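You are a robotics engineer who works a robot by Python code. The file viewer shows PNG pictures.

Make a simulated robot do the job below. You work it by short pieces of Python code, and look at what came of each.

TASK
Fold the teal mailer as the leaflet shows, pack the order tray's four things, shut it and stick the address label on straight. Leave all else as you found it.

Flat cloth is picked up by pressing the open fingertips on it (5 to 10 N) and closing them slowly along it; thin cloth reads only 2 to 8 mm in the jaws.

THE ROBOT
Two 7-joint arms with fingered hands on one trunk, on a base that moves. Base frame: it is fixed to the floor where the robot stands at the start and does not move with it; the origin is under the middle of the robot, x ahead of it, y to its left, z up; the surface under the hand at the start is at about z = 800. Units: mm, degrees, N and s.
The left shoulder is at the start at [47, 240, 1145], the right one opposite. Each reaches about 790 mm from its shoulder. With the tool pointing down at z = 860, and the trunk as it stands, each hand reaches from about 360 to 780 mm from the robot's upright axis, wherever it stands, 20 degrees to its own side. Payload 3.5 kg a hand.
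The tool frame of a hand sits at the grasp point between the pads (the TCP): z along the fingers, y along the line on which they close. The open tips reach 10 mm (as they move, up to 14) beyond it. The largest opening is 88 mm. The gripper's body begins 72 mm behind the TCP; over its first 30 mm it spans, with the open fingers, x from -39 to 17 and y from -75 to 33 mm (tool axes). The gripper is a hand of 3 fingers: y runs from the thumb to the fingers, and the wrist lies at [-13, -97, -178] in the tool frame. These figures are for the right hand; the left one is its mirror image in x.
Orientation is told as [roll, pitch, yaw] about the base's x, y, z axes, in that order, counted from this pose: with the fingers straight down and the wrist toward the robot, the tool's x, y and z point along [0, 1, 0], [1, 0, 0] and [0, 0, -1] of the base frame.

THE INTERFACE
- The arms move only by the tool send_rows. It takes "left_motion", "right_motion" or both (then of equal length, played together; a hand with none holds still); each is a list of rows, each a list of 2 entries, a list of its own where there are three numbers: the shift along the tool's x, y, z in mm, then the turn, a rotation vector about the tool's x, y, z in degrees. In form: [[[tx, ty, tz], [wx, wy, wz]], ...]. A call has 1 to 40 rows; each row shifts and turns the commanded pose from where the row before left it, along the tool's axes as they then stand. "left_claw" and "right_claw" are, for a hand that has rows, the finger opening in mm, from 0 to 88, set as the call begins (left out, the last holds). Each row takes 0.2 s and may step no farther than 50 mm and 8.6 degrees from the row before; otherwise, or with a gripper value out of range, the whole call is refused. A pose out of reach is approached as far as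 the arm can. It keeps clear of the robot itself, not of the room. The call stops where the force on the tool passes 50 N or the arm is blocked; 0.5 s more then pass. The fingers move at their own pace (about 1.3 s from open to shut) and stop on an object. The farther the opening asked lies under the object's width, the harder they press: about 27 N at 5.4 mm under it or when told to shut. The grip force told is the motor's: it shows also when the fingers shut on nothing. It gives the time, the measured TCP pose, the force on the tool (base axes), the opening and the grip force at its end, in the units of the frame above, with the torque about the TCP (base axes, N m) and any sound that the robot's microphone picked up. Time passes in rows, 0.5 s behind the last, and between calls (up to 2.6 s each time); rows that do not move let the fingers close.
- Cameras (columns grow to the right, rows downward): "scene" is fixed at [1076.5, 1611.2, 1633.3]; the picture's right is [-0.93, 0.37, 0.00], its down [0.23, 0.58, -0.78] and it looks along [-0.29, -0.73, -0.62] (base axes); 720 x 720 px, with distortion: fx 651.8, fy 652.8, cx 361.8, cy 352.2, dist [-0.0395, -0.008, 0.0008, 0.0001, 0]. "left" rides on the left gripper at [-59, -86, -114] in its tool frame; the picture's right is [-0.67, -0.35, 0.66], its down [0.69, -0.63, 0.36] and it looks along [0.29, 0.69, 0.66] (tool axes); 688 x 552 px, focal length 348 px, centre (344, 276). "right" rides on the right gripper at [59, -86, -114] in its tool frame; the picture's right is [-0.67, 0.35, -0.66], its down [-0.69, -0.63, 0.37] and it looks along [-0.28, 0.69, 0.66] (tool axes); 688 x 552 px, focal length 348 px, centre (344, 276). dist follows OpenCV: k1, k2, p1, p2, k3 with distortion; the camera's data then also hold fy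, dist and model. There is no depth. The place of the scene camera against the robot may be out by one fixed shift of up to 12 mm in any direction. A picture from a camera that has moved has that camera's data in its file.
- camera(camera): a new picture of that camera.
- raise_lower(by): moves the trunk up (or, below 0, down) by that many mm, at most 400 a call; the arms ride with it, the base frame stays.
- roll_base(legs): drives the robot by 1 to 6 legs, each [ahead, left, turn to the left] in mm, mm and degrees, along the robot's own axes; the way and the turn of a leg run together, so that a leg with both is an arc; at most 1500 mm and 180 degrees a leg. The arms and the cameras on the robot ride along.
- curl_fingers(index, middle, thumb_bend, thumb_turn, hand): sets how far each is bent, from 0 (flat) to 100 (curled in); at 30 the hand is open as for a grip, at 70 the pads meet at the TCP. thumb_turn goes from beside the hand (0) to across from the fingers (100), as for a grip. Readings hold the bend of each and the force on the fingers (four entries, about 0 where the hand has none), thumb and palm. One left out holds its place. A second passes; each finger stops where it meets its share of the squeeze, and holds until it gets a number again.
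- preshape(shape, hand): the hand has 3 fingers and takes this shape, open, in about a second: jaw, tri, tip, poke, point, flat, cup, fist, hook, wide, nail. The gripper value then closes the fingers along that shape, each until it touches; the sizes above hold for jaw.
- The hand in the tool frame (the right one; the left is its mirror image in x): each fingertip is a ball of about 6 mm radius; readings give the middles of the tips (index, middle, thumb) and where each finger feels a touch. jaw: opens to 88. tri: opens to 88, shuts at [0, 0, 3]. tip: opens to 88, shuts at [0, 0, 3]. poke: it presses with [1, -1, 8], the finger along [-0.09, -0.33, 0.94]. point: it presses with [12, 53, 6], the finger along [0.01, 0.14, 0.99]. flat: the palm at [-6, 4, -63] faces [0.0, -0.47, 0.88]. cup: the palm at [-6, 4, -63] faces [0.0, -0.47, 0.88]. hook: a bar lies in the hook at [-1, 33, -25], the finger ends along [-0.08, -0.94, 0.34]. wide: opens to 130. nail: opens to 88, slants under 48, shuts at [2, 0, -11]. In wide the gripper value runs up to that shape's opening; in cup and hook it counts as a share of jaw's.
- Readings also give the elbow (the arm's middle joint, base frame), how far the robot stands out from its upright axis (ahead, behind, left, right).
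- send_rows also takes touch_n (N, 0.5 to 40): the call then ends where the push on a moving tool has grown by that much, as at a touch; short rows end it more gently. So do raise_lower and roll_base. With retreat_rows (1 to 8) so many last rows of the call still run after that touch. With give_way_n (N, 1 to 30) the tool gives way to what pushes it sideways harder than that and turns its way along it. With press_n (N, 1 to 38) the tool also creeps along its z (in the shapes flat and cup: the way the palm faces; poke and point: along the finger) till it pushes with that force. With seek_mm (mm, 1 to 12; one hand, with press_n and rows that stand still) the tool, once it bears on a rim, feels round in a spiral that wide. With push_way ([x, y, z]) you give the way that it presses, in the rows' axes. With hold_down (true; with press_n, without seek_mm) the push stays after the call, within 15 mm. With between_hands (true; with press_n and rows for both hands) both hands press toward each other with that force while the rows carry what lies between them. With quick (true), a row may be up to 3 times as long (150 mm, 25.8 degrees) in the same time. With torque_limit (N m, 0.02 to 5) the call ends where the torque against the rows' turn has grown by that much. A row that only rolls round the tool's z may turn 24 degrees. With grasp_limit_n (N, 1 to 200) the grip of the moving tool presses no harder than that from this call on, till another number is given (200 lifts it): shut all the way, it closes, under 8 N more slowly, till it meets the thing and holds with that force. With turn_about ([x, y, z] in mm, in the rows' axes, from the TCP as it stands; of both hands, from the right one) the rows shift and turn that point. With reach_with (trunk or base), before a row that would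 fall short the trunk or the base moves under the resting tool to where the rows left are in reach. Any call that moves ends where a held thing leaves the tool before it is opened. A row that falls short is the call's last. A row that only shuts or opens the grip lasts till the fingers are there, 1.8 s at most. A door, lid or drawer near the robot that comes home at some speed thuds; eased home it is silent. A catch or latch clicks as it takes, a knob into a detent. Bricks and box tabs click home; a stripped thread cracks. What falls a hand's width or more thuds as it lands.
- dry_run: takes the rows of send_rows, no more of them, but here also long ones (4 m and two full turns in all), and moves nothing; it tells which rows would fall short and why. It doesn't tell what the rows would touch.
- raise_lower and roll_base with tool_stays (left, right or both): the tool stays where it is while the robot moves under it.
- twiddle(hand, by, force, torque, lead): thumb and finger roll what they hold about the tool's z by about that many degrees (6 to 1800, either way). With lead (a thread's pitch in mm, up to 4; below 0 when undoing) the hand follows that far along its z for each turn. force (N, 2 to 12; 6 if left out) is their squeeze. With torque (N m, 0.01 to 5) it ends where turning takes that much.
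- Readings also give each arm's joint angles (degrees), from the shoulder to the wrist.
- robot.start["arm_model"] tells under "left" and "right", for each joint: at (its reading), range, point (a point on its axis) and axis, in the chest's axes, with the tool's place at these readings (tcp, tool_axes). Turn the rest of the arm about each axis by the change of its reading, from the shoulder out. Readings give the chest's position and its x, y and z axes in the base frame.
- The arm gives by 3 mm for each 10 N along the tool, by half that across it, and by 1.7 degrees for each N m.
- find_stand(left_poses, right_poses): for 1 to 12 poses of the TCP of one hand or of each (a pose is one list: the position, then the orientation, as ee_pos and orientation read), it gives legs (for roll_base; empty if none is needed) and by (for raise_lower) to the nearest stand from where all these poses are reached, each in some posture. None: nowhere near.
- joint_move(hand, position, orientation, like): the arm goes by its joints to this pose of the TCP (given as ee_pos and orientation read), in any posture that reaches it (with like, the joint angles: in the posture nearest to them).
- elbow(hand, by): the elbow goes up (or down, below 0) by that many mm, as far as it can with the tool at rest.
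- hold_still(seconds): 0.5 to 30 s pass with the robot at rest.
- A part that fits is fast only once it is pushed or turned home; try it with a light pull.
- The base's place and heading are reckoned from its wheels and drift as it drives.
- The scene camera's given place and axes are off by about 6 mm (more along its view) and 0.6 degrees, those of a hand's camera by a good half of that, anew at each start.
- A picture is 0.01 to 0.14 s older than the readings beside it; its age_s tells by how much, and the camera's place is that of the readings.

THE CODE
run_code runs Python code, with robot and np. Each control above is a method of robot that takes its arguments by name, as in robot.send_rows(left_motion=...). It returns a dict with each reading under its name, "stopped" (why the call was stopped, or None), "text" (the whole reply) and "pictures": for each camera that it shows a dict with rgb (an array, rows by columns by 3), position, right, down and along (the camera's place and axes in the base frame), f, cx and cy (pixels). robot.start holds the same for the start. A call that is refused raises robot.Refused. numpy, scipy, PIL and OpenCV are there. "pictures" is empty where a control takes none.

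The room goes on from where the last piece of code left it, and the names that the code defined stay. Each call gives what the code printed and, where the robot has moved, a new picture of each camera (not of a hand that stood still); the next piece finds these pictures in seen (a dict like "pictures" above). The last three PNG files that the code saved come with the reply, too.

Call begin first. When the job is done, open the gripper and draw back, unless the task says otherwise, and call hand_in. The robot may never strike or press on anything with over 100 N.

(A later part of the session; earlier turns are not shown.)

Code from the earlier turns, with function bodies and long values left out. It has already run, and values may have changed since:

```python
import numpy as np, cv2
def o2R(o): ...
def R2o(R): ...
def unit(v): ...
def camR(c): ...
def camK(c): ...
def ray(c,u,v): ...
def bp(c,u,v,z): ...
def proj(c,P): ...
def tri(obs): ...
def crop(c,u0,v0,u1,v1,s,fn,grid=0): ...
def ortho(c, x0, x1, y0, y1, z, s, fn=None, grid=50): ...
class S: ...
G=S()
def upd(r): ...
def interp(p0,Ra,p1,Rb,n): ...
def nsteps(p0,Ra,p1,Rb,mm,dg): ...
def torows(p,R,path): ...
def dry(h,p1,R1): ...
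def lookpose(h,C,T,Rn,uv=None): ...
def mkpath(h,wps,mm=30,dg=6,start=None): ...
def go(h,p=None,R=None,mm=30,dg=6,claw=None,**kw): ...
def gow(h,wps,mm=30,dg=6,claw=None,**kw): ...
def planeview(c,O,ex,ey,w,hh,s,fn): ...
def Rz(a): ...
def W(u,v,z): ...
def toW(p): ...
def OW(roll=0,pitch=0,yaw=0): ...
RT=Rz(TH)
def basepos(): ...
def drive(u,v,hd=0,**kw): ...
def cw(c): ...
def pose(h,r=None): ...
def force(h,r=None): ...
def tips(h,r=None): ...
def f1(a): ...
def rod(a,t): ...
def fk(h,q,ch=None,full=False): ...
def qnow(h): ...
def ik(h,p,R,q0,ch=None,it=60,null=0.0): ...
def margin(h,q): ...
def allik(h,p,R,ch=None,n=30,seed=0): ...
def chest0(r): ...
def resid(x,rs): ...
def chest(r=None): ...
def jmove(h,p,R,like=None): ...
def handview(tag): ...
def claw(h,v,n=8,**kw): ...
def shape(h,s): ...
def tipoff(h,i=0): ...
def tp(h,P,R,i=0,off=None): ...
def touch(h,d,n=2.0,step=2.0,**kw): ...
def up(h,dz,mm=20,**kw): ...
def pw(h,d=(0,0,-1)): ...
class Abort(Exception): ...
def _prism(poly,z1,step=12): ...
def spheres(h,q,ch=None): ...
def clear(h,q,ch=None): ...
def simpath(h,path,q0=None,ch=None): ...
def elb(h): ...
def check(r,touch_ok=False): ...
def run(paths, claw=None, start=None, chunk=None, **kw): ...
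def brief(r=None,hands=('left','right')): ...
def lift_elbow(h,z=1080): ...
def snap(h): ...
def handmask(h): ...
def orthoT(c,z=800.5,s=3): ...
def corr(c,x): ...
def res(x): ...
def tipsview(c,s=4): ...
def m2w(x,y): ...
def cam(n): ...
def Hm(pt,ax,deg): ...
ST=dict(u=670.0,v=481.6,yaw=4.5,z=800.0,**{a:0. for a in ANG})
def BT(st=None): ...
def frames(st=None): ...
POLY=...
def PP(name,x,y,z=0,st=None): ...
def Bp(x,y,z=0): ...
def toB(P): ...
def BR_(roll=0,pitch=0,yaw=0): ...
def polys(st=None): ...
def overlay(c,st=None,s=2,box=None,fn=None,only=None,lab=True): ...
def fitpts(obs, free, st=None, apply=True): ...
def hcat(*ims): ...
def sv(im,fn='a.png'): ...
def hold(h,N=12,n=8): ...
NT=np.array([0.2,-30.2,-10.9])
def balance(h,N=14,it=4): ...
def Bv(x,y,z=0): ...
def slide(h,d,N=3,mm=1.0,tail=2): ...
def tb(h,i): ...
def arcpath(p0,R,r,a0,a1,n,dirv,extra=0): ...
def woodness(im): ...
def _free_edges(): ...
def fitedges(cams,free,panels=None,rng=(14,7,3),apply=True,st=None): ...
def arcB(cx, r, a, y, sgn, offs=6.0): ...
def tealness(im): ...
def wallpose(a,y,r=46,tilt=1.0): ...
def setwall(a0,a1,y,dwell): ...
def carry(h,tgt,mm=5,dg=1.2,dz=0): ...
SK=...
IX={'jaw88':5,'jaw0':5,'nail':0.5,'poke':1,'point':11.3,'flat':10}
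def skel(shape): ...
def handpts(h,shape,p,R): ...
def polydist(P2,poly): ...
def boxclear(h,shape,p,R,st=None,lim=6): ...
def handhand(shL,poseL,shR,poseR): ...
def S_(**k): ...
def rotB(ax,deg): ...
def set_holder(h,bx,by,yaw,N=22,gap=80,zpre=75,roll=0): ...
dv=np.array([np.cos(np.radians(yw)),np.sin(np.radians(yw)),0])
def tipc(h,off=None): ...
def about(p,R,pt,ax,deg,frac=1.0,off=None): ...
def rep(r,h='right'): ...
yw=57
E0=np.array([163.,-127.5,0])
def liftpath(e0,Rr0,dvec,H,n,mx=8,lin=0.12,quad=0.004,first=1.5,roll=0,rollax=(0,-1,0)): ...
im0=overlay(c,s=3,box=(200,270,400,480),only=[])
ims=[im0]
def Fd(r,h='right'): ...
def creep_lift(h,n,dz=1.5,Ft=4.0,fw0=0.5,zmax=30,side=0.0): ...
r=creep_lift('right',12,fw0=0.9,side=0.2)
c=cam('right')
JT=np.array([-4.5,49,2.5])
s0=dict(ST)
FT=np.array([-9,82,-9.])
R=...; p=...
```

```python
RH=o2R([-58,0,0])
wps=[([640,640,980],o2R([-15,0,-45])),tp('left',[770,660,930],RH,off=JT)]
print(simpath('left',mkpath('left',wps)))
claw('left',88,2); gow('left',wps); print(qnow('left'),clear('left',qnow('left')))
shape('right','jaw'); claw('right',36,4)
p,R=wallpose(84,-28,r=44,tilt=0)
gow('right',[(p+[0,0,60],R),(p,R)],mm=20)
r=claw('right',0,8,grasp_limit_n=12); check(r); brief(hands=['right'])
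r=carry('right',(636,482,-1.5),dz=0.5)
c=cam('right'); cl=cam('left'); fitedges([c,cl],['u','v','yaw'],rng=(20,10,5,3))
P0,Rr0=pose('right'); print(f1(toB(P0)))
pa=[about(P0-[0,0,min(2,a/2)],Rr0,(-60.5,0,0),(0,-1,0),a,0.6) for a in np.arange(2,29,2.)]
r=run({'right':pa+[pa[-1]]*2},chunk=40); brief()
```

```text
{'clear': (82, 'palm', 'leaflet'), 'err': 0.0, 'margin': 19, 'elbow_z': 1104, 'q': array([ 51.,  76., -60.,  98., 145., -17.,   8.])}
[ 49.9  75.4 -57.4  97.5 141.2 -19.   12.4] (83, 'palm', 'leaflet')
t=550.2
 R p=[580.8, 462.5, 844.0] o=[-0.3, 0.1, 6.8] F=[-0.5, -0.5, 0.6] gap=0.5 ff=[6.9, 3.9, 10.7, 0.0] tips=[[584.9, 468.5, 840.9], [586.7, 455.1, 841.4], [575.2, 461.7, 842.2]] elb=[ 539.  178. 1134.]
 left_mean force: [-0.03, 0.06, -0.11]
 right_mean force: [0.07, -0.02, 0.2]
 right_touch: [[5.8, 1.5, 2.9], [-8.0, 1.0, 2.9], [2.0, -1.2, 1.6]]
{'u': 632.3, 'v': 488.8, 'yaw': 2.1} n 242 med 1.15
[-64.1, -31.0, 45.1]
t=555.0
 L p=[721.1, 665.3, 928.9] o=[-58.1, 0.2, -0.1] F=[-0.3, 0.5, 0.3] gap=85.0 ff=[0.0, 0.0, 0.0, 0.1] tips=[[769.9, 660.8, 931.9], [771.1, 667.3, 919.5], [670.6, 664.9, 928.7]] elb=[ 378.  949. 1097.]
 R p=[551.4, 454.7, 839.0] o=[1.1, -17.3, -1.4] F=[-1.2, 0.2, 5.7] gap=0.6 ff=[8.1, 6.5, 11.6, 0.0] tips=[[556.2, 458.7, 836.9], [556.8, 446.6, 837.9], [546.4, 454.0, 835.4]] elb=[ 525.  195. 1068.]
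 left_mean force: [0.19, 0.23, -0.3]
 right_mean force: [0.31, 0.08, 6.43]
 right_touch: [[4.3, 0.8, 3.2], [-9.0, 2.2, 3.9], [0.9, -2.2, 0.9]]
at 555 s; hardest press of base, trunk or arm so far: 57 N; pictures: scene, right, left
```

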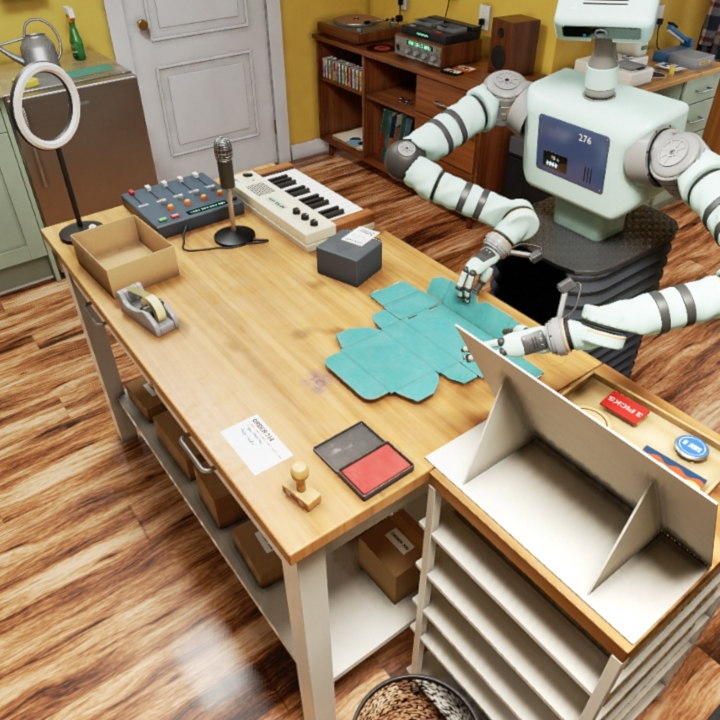

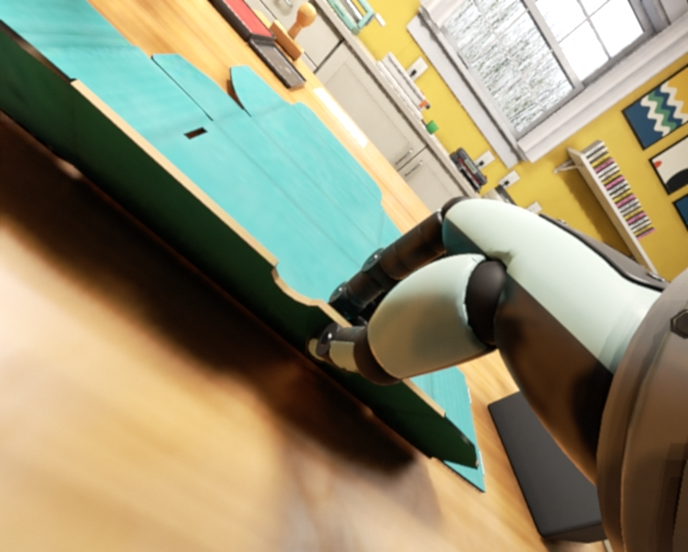

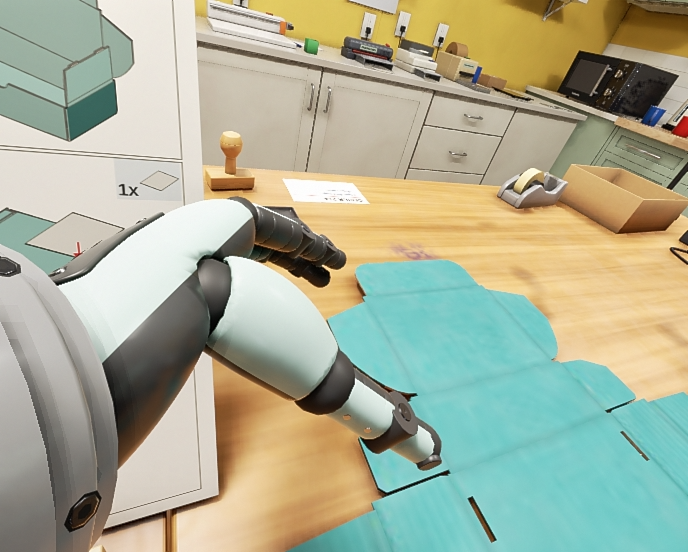

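```python
def BT(st=None):
    st=st or ST; M=np.eye(4); M[:3,:3]=Rz(st['yaw']); M[:3,3]=[st['u'],st['v'],st['z']]; return M
_fr=frames
def frames(st=None):
    st=st or ST; T=_fr(st)
    if st.get('tilt',0) or st.get('lean',0):
        D=T['base']@Hm([-60.5,0,0],[0,-1,0],st.get('tilt',0))@Hm([0,0,0],[1,0,0],st.get('lean',0))@np.linalg.inv(T['base'])
        T={k:D@v for k,v in T.items()}
    return T
ST.update(tilt=0.,lean=0.)
c=cam('right'); cl=cam('left'); sc=cam('scene')
ST.update(tilt=6,B=-4,lid=-2,F=64,u=630)
fitedges([c,cl,sc],['u','v','yaw','tilt','B','F'],rng=(20,10,5,3))
sv(hcat(overlay(cl,s=1.3),overlay(sc,s=3.5,box=(300,250,560,430))))
print(f1(PP('lid',150,100)),f1(PP('tuck',284,0)))
```

```text
{'u': 626.8, 'v': 484.9, 'yaw': 1.3, 'tilt': 3.6, 'B': -0.8, 'F': 66.2} n 528 med 0.95
[774.2, 588.3, 810.8] [910.4, 491.3, 812.7]
at 555 s; hardest press of base, trunk or arm so far: 57 N; pictures: a.png
```

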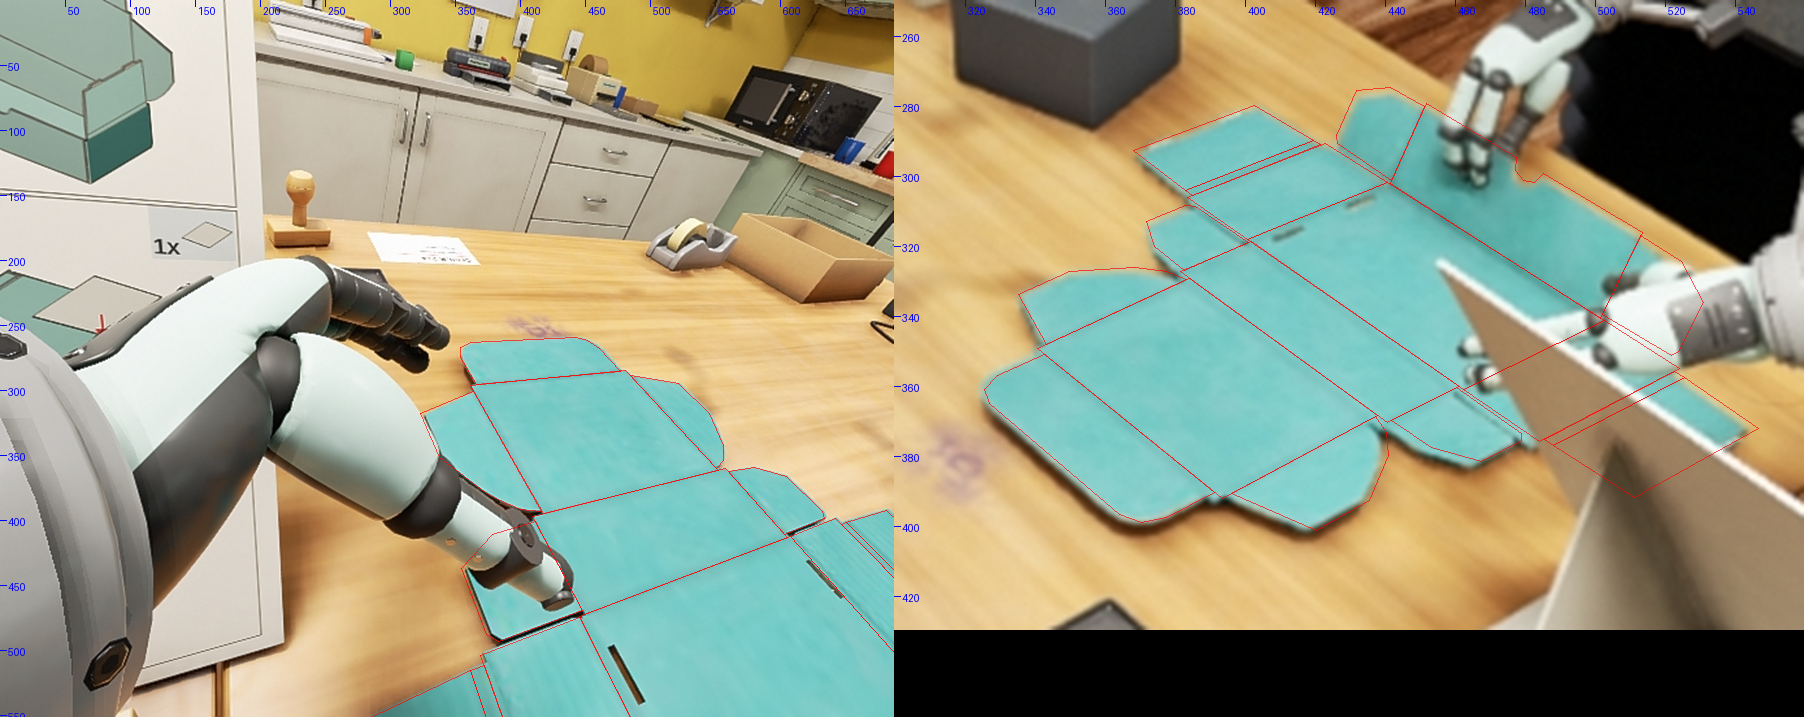

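```python
P0,Rr0=pose('right')
pa=[about(P0,Rr0,(-60.5,0,0),(0,-1,0),a,0.5) for a in np.arange(2,17,2.)]
r=run({'right':pa+[pa[-1]]*2},chunk=40); brief(hands=['right'])
c=cam('right'); cl=cam('left'); sc=cam('scene'); ST.update(tilt=14,F=62)
fitedges([c,cl,sc],['u','v','yaw','tilt','B','F'],rng=(30,15,7,3))
sv(hcat(overlay(cl,s=1.3),overlay(sc,s=3.5,box=(300,250,560,430))))
print(f1(toB(PP('lid',150,100))),f1(PP('tuck',284,0)))
def RHs(psi,al=32): return rotB((0,1,0),psi)@BR_(-(90-al),0,0)
zt=toB(PP('lid',150,80))[2]-14
for by in (160,130,100,76):
    R=RHs(22); p,_=tp('left',Bp(150,by,zt),R,off=JT); q,a,b=ik('left',p,R,qnow('left')); print(by,np.round(q),round(a),clear('left',q),boxclear('left','jaw88',p,R),handhand('jaw88',(p,R),'jaw0',pose('right')))
```

```text
t=557.1
 R p=[541.8, 454.7, 831.9] o=[1.0, -25.2, -1.2] F=[1.9, 0.6, 6.0] gap=0.0 ff=[8.4, 9.5, 11.9, 0.0] tips=[[548.1, 461.4, 831.1], [548.8, 447.2, 831.0], [537.0, 455.6, 827.5]] elb=[486. 177. 988.]
 left_mean force: [0.47, -0.06, 0.05]
 right_mean force: [2.47, 0.36, 6.35]
 right_touch: [[5.8, 1.9, 4.3], [-9.7, 3.0, 6.6], [0.9, -4.0, -3.4]]
{'u': 626.7, 'v': 484.4, 'yaw': 1.3, 'tilt': 11.9, 'B': -0.6, 'F': 72.1} n 456 med 0.77
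[145.9, 100.0, 41.4] [904.7, 490.7, 863.0]
160 [ 60.  65. -74.  81. 145. -31.  28.] 0 (21, 'palm', 'leaflet')  thD/idxD:221
130 [ 64.  63. -79.  84. 142. -26.  32.] 0 (26, 'palm', 'leaflet')  thD/idxD:198
100 [ 68.  61. -84.  85. 138. -21.  36.] 0 (45, 'palm', 'leaflet') idxM-dL:-4o idxD-dL:-4o idxP-dL:4i thD/idxD:176
76 [ 71.  59. -88.  86. 136. -17.  39.] 0 (55, 'flange', 'leaflet') idxM-lid:-1o idxD-lid:-0o midP-dL:-6i idxM-dL:-4i idxD-dL:-4o midM-dL:-2o idxP-dL:1i thD/idxD:161
at 557 s; hardest press of base, trunk or arm so far: 57 N; pictures: scene, right, a.png
```

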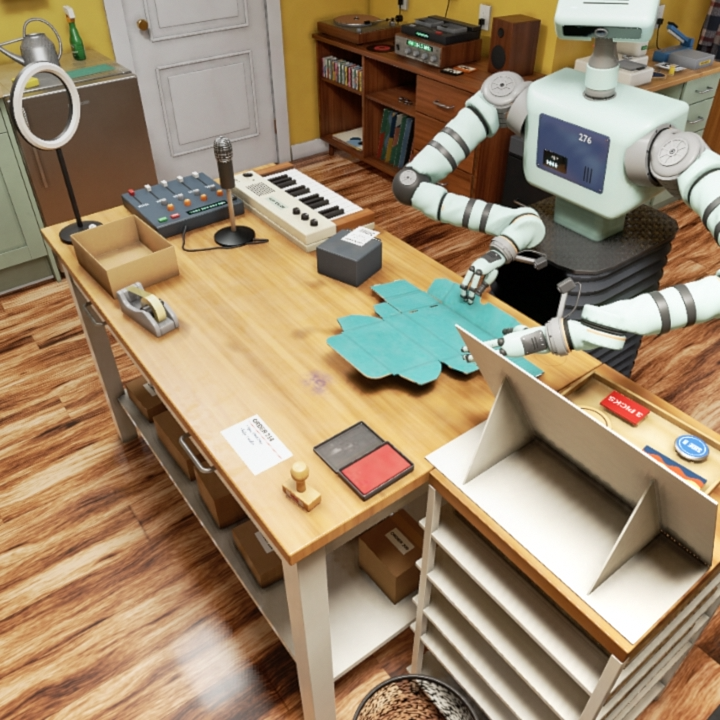

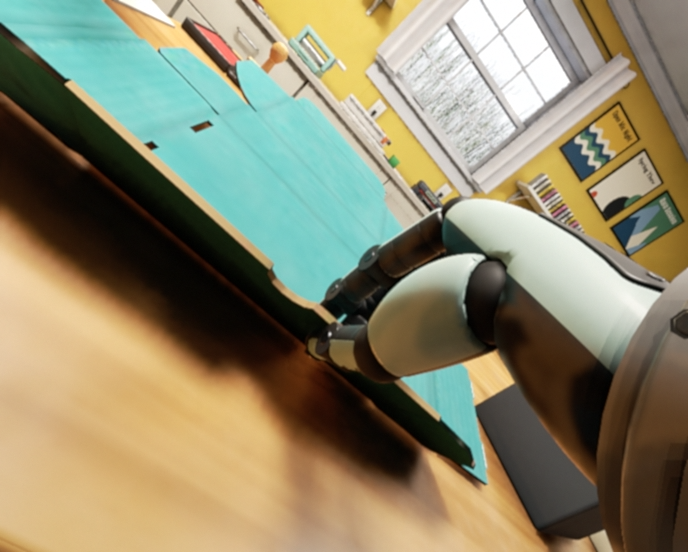

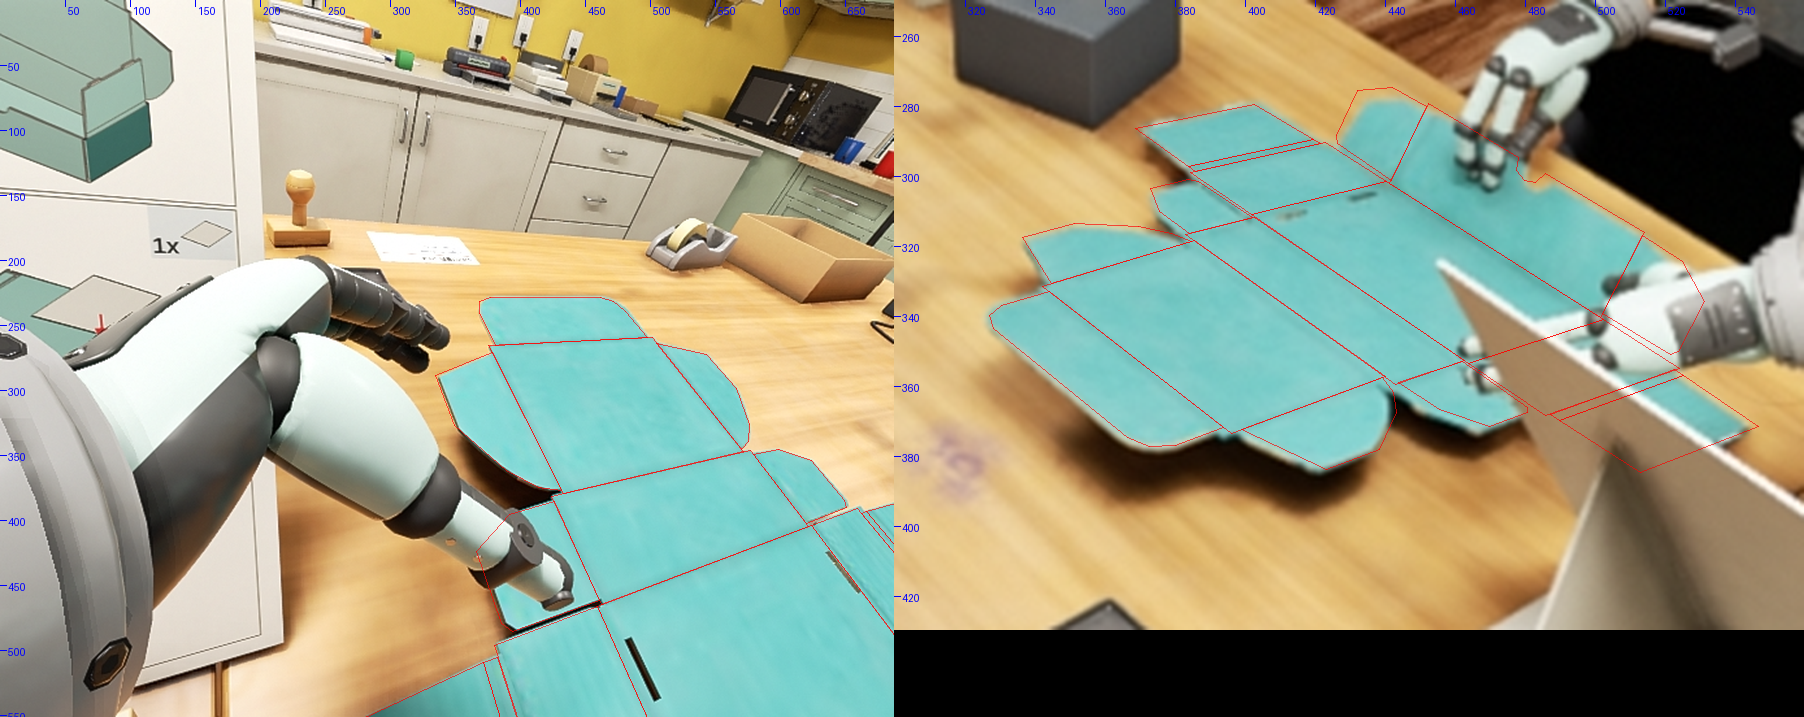

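```python
R=RHs(22)
wps=[tp('left',Bp(146,143,85),R,off=JT),tp('left',Bp(146,143,zt),R,off=JT),tp('left',Bp(148,74,zt),R,off=JT)]
pa=mkpath('left',wps,mm=10,dg=4); print(simpath('left',pa))
for k in range(0,len(pa),3): print(k,boxclear('left','jaw88',*pa[k]),end=' | ')
r=run({'left':pa+[pa[-1]]*2},chunk=40); brief()
```

```text
{'clear': (25, 'palm', 'leaflet'), 'err': 0.2, 'margin': 22, 'elbow_z': 1087, 'q': array([ 71.,  59., -88.,  86., 134., -16.,  40.])}
0  | 3  | 6  | 9  | 12  | 15 idxM-dL:-5o idxD-dL:-4o | 18 idxM-lid:-3o idxD-lid:-2o midP-dL:-7i idxM-dL:-5o idxD-dL:-4o midM-dL:-2o idxP-dL:2i | t=561.8
 L p=[725.5, 564.0, 843.7] o=[-58.0, 21.8, 1.6] F=[-0.5, -0.5, -1.1] gap=86.5 ff=[0.9, 0.1, 0.1, 0.1] tips=[[771.3, 560.3, 827.9], [768.5, 567.3, 816.6], [678.5, 562.3, 862.1]] elb=[ 467.  876. 1101.]
 R p=[541.4, 454.4, 831.5] o=[1.0, -25.0, -1.5] F=[1.2, -1.2, 6.0] gap=1.5 ff=[10.0, 6.5, 11.8, 0.0] tips=[[547.0, 458.5, 830.8], [547.5, 446.2, 832.1], [536.7, 457.1, 827.3]] elb=[488. 178. 987.]
 left_mean force: [0.1, 0.08, -0.22]
 left_touch: [[-9.0, 51.7, 4.5], None, None]
 right_mean force: [0.94, -0.64, 5.77]
 right_touch: [[5.9, 1.5, 4.7], [-5.8, 2.2, 7.6], [2.4, -4.4, -1.5]]
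at 562 s; hardest press of base, trunk or arm so far: 57 N; pictures: scene, left
```

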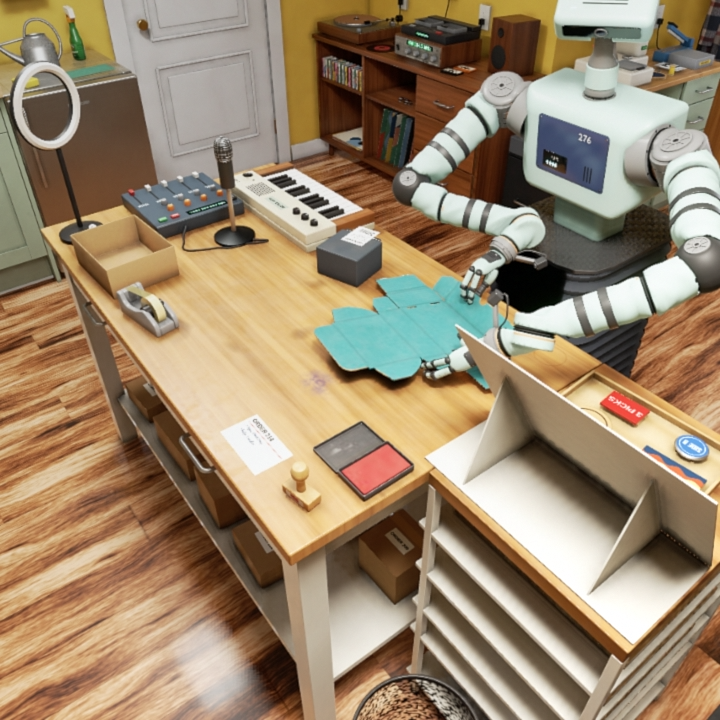

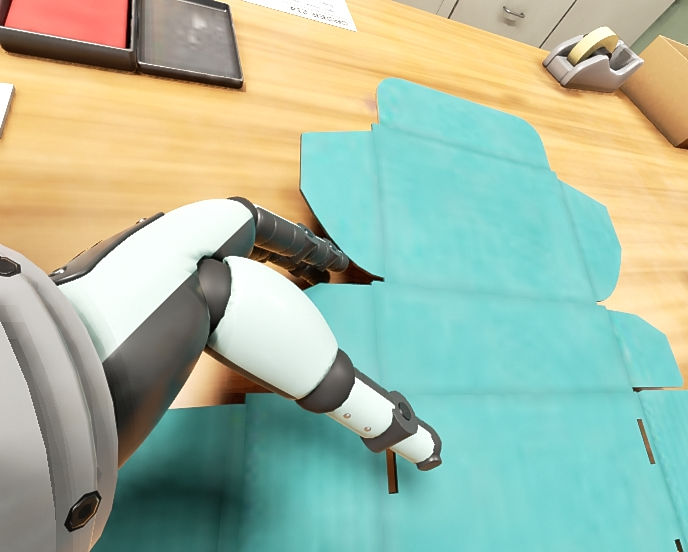

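```python
c=cam('right'); cl=cam('left'); sc=cam('scene'); ST.update(yaw=-7,v=476,u=630,F=58,tilt=11)
fitedges([c,cl,sc],['u','v','yaw','tilt','B','F','lean'],rng=(30,15,7,3))
sv(hcat(overlay(cl,s=1.3),overlay(sc,s=3.5,box=(300,250,560,430))))
T=frames()['lid']; print([f1((np.linalg.inv(T)@np.r_[t,1])[:3]) for t in tips('left')])
```

```text
{'u': 628.6, 'v': 469.8, 'yaw': -8.0, 'tilt': 9.5, 'B': -0.5, 'F': 81.1, 'lean': 0.0} n 392 med 0.64
[[130.9, 109.5, -2.6], [125.7, 116.0, -13.4], [43.5, 98.5, 42.5]]
at 562 s; hardest press of base, trunk or arm so far: 57 N; pictures: a.png
```

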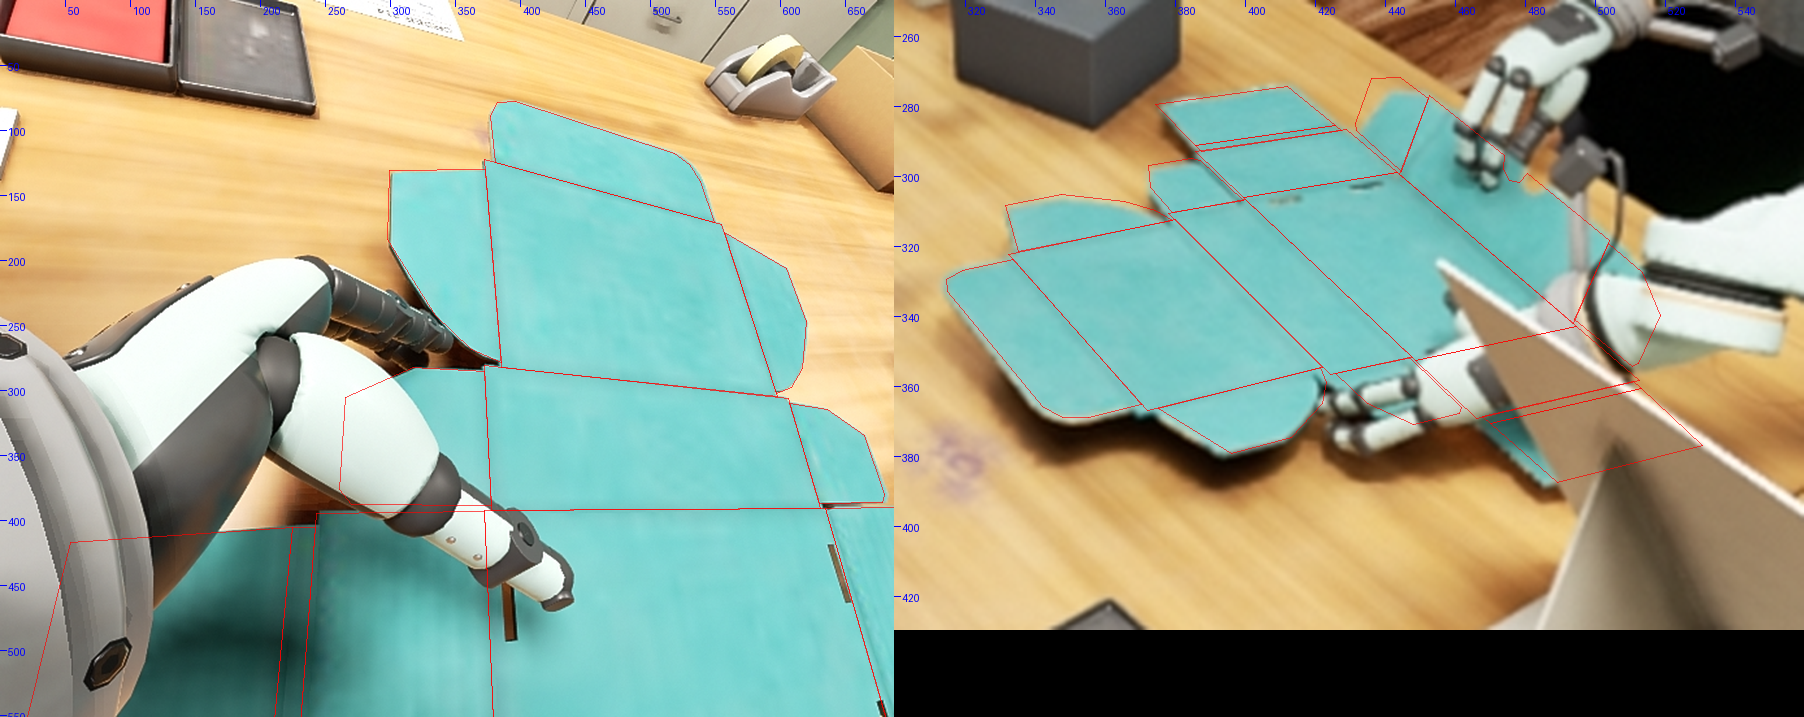

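```python
p,R=pose('left'); go('left',p+Bv(0,22,0),R,mm=8)
P0,Rr0=pose('right')
pa=[about(P0,Rr0,(-60.5,0,0),(0,-1,0),a,0.6) for a in np.arange(2,15,2.)]; print(simpath('right',pa),boxclear('right','jaw0',*pa[-1],S_(tilt=22,F=55)))
r=run({'right':pa+[pa[-1]]*1},chunk=40); brief(hands=['right'])
cl=cam('left'); sc=cam('scene'); ST.update(tilt=20,F=55)
fitedges([cl,sc],['u','v','yaw','tilt','B'],panels=[k for k in POLY if k not in ('F','eFL','eFR')],rng=(30,15,7,3))
zl=toB(PP('lid',152,80))[2]; print(zl)
R=rotB((0,1,0),22)@BR_(-60,0,5)
P=toB(PP('lid',152,72))
wps=[tp('left',Bp(P[0],135,27),R,off=JT),tp('left',Bp(P[0],72,27),R,off=JT)]
pa=mkpath('left',wps,mm=10,dg=4); print(simpath('left',pa))
cc=[boxclear('left','jaw88',*x) for x in pa]; print(cc)
if zl>55: r=run({'left':pa+[pa[-1]]*2},chunk=40); brief()
```

```text
{'clear': (51, 'elbow', 'printer'), 'err': 0.1, 'margin': 2, 'elbow_z': 958, 'q': array([  59.,   18.,  -97.,  119.,   44., -155.,  170.])} thM-F:-6o thD-F:-5o idxD-F:2i midD-F:3i idxM-F:5i
t=564.4
 R p=[534.6, 455.7, 826.0] o=[0.2, -33.8, -1.1] F=[1.9, -1.5, 4.7] gap=1.0 ff=[10.3, 7.4, 11.6, 0.0] tips=[[541.2, 461.4, 826.5], [541.0, 447.5, 827.0], [531.0, 456.7, 821.4]] elb=[450. 173. 943.]
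 right_touch: [[6.2, 2.6, 4.2], [-6.4, 3.1, 6.7], [0.6, -3.9, -3.5]]
{'u': 627.7, 'v': 468.6, 'yaw': -7.3, 'tilt': 9.8, 'B': 0.2} n 264 med 0.5
35.2947675092272
{'clear': (27, 'flange', 'leaflet'), 'err': 0.2, 'margin': 24, 'elbow_z': 1073, 'q': array([ 72.,  52., -86.,  81., 132., -20.,  43.])}
['', '', 'idxD-dL:3o', 'idxD-dL:-3o idxM-dL:2i', 'idxD-dL:-5o idxM-dL:-4i', 'idxD-dL:-5o idxM-dL:-4i midM-dL:3o midD-dL:4o', 'idxD-lid:4o idxD-dL:-5o idxM-dL:-4i midM-dL:-3o midP-dL:1i midD-dL:4o', 'idxD-lid:-2o idxM-lid:3i midP-dL:-7i midM-dL:-6i idxD-dL:-5o idxM-dL:-4i midD-dL:4o', 'idxD-lid:-5o idxM-lid:-4i midP-dL:-8i midM-dL:-7i idxM-dL:-4i idxD-dL:-4i midD-dL:4o']
at 564 s; hardest press of base, trunk or arm so far: 57 N; pictures: scene, right, left
```

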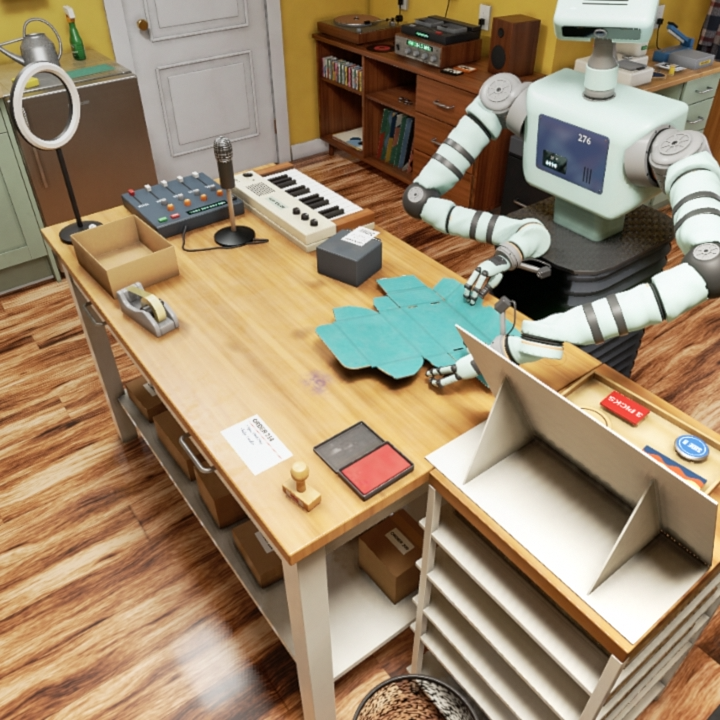

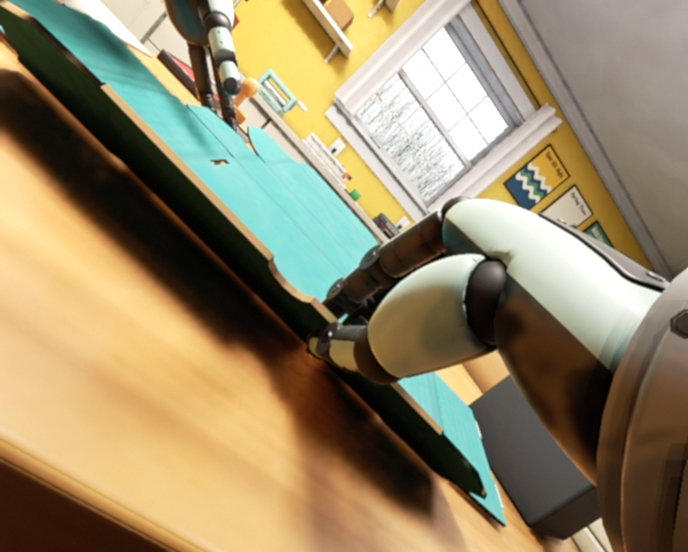

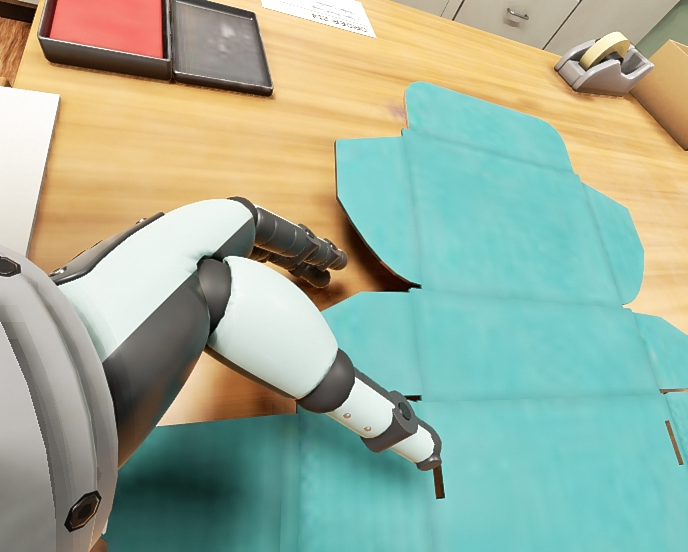

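```python
SK['tip']=dict(i=[(35,-33),(42,-13),(47,3)],m=[(23,-28),(0,-29),(-3,-39)],t=[(2,-38,-46),(0,-46,-19),(0,-47,2)]); IX['tip']=1
p,R=pose('left'); go('left',p+Bv(8,18,0),R,mm=10)
shape('left','tip'); print(G.last['left_fingertips'])
IT=np.array([-1,46.5,3.3])
R=rotB((0,1,0),24)@BR_(-60,0,5)
wps=[tp('left',Bp(156,140,10),R,off=IT),tp('left',Bp(156,98,10),R,off=IT),tp('left',Bp(152,90,30),R,off=IT)]
pa=mkpath('left',wps,mm=7,dg=4); print(simpath('left',pa))
ST['F']=45
print([boxclear('left','tip',*x) for x in pa])
r=run({'left':pa+[pa[-1]]*2},chunk=40); brief()
cl=cam('left'); sc=cam('scene'); ST.update(tilt=13)
fitedges([cl,sc],['u','v','yaw','tilt','B','dL'],panels=[k for k in POLY if k not in ('F','eFL','eFR')],rng=(30,15,7,3))
sv(hcat(overlay(cl,s=1.3),overlay(sc,s=3.5,box=(300,250,560,430))))
```

```text
[[-0.5, 47.2, 3.2], [6.8, -2.2, -37.8], [0.1, -50.5, 0.6]]
{'clear': (9, 'flange', 'leaflet'), 'err': 0.1, 'margin': 22, 'elbow_z': 1062, 'q': array([ 72.,  53., -83.,  78., 136., -27.,  43.])}
['', '', '', 'idxD-table:5', 'idxD-table:5', 'idxD-table:5', 'idxD-table:5', 'idxM-dL:4o idxD-table:5', 'midM-eBL:4i midD-eBL:5i idxM-dL:1o idxP-dL:2o idxD-table:5', 'midM-eBL:2i midD-eBL:2i idxP-dL:-4o idxM-dL:-4o idxD-table:5', 'midM-eBL:5i midD-eBL:6i idxM-dL:-5o idxP-dL:-4i idxD-dL:3o midP-dL:4o midM-dL:4o', 'idxM-dL:-6i idxD-dL:-2o idxP-dL:0i midP-dL:3i midM-dL:4i', 'idxM-dL:-8i idxD-dL:-7i midP-dL:4i midM-dL:5i idxP-dL:5i', 'idxD-lid:3o idxD-dL:-7o idxM-dL:-2i']
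t=569.9
 L p=[747.8, 543.5, 849.9] o=[-57.7, 23.5, -2.1] F=[-0.4, 1.2, -0.3] gap=81.5 ff=[0.9, 0.2, 0.0, 0.0] tips=[[791.2, 539.9, 829.3], [752.3, 579.6, 864.8], [701.3, 544.8, 869.7]] elb=[ 482.  848. 1083.]
 R p=[534.2, 456.0, 825.9] o=[0.1, -34.0, -1.0] F=[2.0, -1.1, 5.3] gap=1.1 ff=[9.9, 7.4, 11.9, 0.1] tips=[[540.4, 462.6, 826.4], [539.9, 446.0, 825.9], [530.6, 457.3, 820.8]] elb=[451. 179. 941.]
 left_mean force: [-0.77, 1.0, -0.01]
 left_touch: [[-8.8, 40.9, -28.6], None, None]
 right_mean force: [1.0, 0.38, 5.72]
 right_touch: [[5.9, 2.0, 4.2], [-10.1, 2.0, 7.1], [0.1, -4.6, -5.0]]
{'u': 628.6, 'v': 465.3, 'yaw': -9.9, 'tilt': 15.6, 'B': -0.2, 'dL': -2.5} n 262 med 0.51
at 570 s; hardest press of base, trunk or arm so far: 57 N; pictures: scene, left, a.png
```

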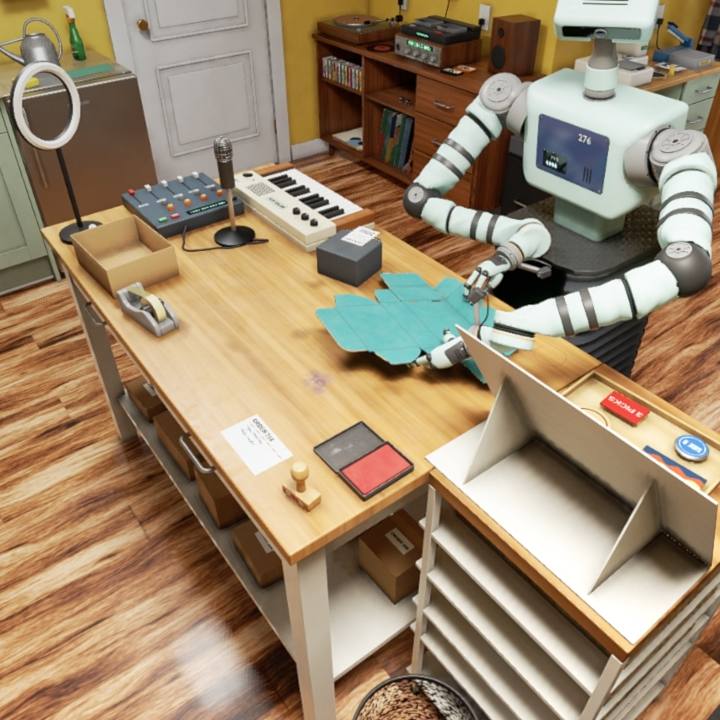

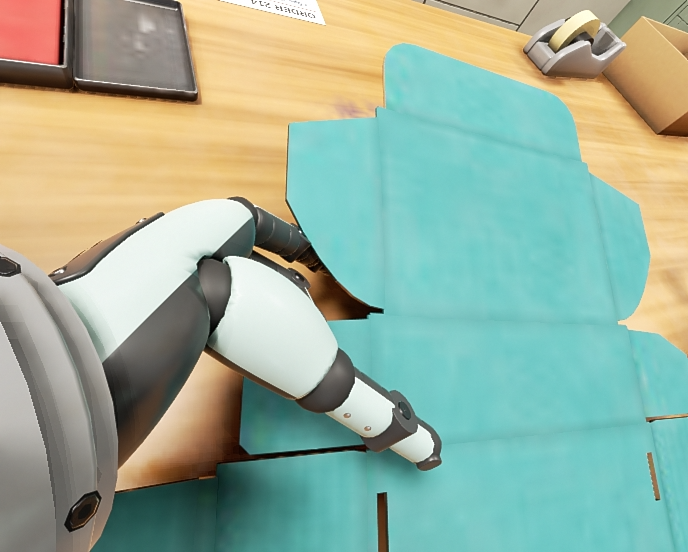

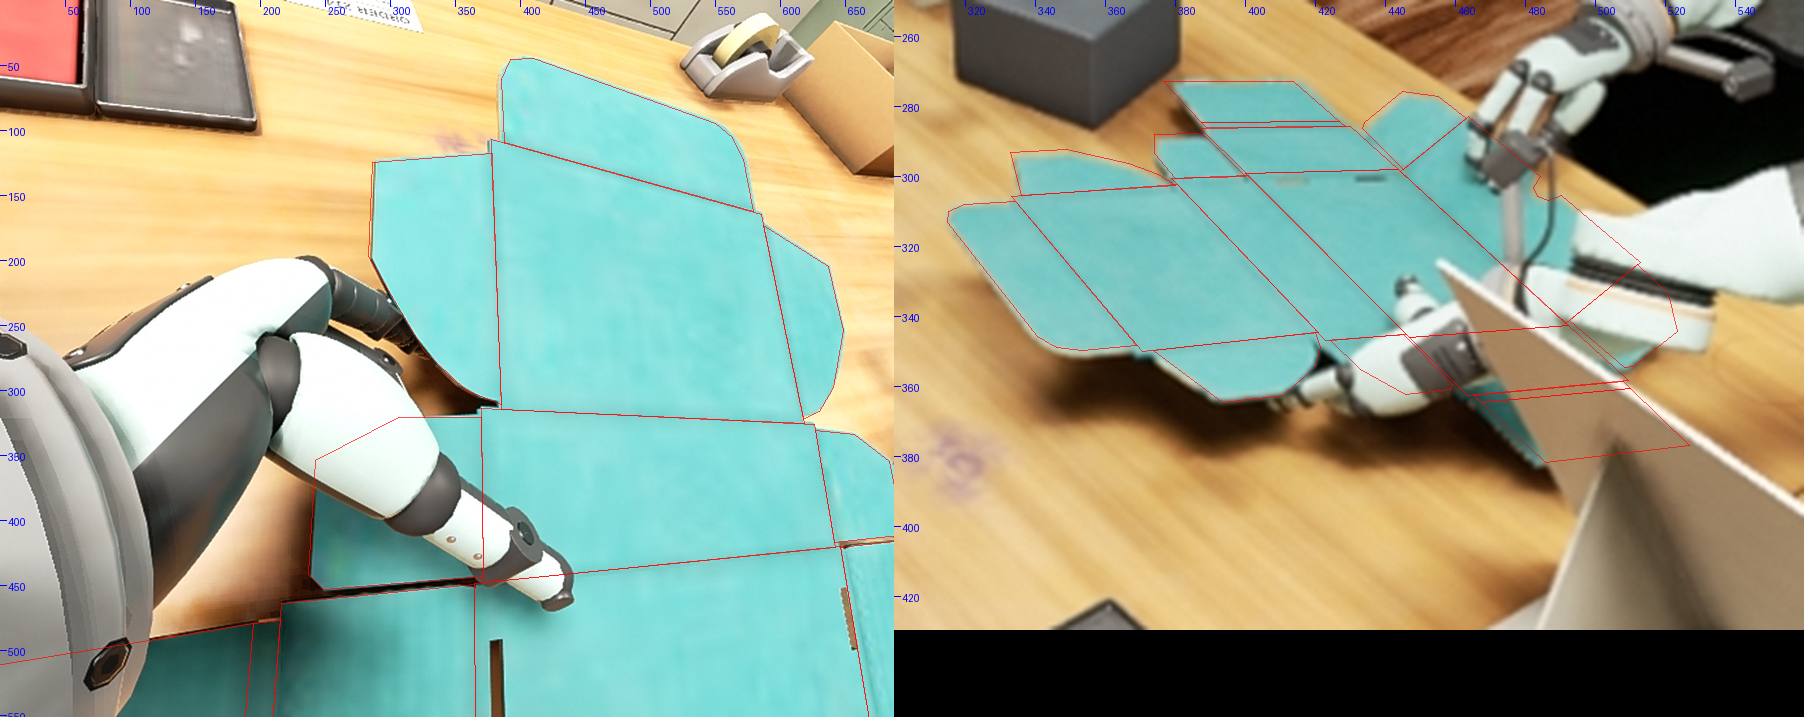

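```python
p,R=pose('left'); CT=np.array([-8.8,40.9,-28.6]); cpt=p+R@CT; print(f1(toB(cpt)))
R2=rotB((0,1,0),24)@BR_(-73,0,8)
pa=mkpath('left',[(cpt+Bv(6,-8,4)-R2@CT,R2)],mm=4,dg=2.5); print(simpath('left',pa),boxclear('left','tip',*pa[-1],S_(tilt=17)))
r=run({'left':pa+[pa[-1]]},chunk=40); brief(hands=['left'])
P0,Rr0=pose('right')
pa=[about(P0+[0,0,min(2,a/4)],Rr0,(-60.5,0,0),(0,-1,0),-a,0.9) for a in np.arange(3,19,3.)]
r=run({'right':pa},chunk=40); brief(hands=['right'])
r=claw('right',44,6); brief()
cl=cam('left'); sc=cam('scene'); ST.update(tilt=16,F=60)
fitedges([cl,sc],['u','v','yaw','tilt','B','dL','lean'],panels=[k for k in POLY if k not in ('F','eFL','eFR')],rng=(30,15,7,3))
fitedges([cam('right'),sc],['F'],panels=['F','eFL','eFR'],rng=(30,15,7,3))
sv(hcat(overlay(cl,s=1.3),overlay(sc,s=3.5,box=(300,250,560,430))))
```

```text
[147.4, 123.2, 54.4]
{'clear': (50, 'flange', 'leaflet'), 'err': 0.0, 'margin': 25, 'elbow_z': 1049, 'q': array([ 63.,  51., -72.,  77., 139., -24.,  38.])} midM-eBL:2i midD-eBL:2i idxP-dL:-7o idxM-dL:-6o midP-dL:-1o midM-dL:-1o
t=572.0
 L p=[754.3, 529.5, 857.5] o=[-69.7, 23.9, -1.0] F=[0.2, 0.9, -0.3] gap=80.4 ff=[1.0, 0.7, 0.0, 0.0] tips=[[790.1, 523.9, 841.9], [753.8, 569.3, 866.0], [708.0, 529.8, 877.7]] elb=[ 468.  854. 1054.]
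 left_touch: [[-9.0, 35.2, -26.3], [14.5, 7.6, -24.2], None]
 right_touch: [[4.2, 2.6, 4.4], [-9.3, 2.1, 7.3], [0.5, -4.8, -5.1]]
t=573.8
 R p=[542.7, 453.7, 835.2] o=[3.1, -17.3, -2.5] F=[1.2, 0.4, 4.3] gap=0.5 ff=[9.3, 6.1, 12.2, 0.1] tips=[[548.2, 455.8, 834.1], [547.6, 444.8, 833.1], [536.7, 453.1, 831.4]] elb=[440. 157. 932.]
 left_touch: [[-9.0, 36.8, -27.2], None, None]
 right_touch: [[3.6, 2.3, 3.6], [-6.1, 1.6, 6.8], [-1.4, -5.2, -3.4]]
t=577.8
 L p=[755.2, 530.1, 857.5] o=[-69.7, 23.9, -1.0] F=[-0.6, -0.8, -1.1] gap=80.8 ff=[0.3, 0.0, 0.0, 0.1] tips=[[797.8, 527.3, 837.2], [756.0, 570.0, 865.4], [708.9, 530.3, 877.7]] elb=[ 470.  854. 1051.]
 R p=[542.7, 454.0, 835.5] o=[3.0, -17.4, -2.6] F=[-0.7, -0.1, -1.0] gap=43.8 ff=[0.0, 0.0, 0.0, 0.0] tips=[[570.6, 457.8, 841.3], [570.0, 444.0, 839.8], [515.4, 455.2, 824.5]] elb=[438. 154. 935.]
 left_mean force: [0.02, -0.02, -0.26]
 right_mean force: [-0.19, -0.04, 0.22]
{'u': 625.1, 'v': 456.4, 'yaw': -12.8, 'tilt': 14.9, 'B': -1.5, 'dL': 2.2, 'lean': 2.2} n 268 med 0.47
{'F': 72.4} n 59 med 0.73
at 578 s; hardest press of base, trunk or arm so far: 57 N; pictures: scene, right, left, a.png
```

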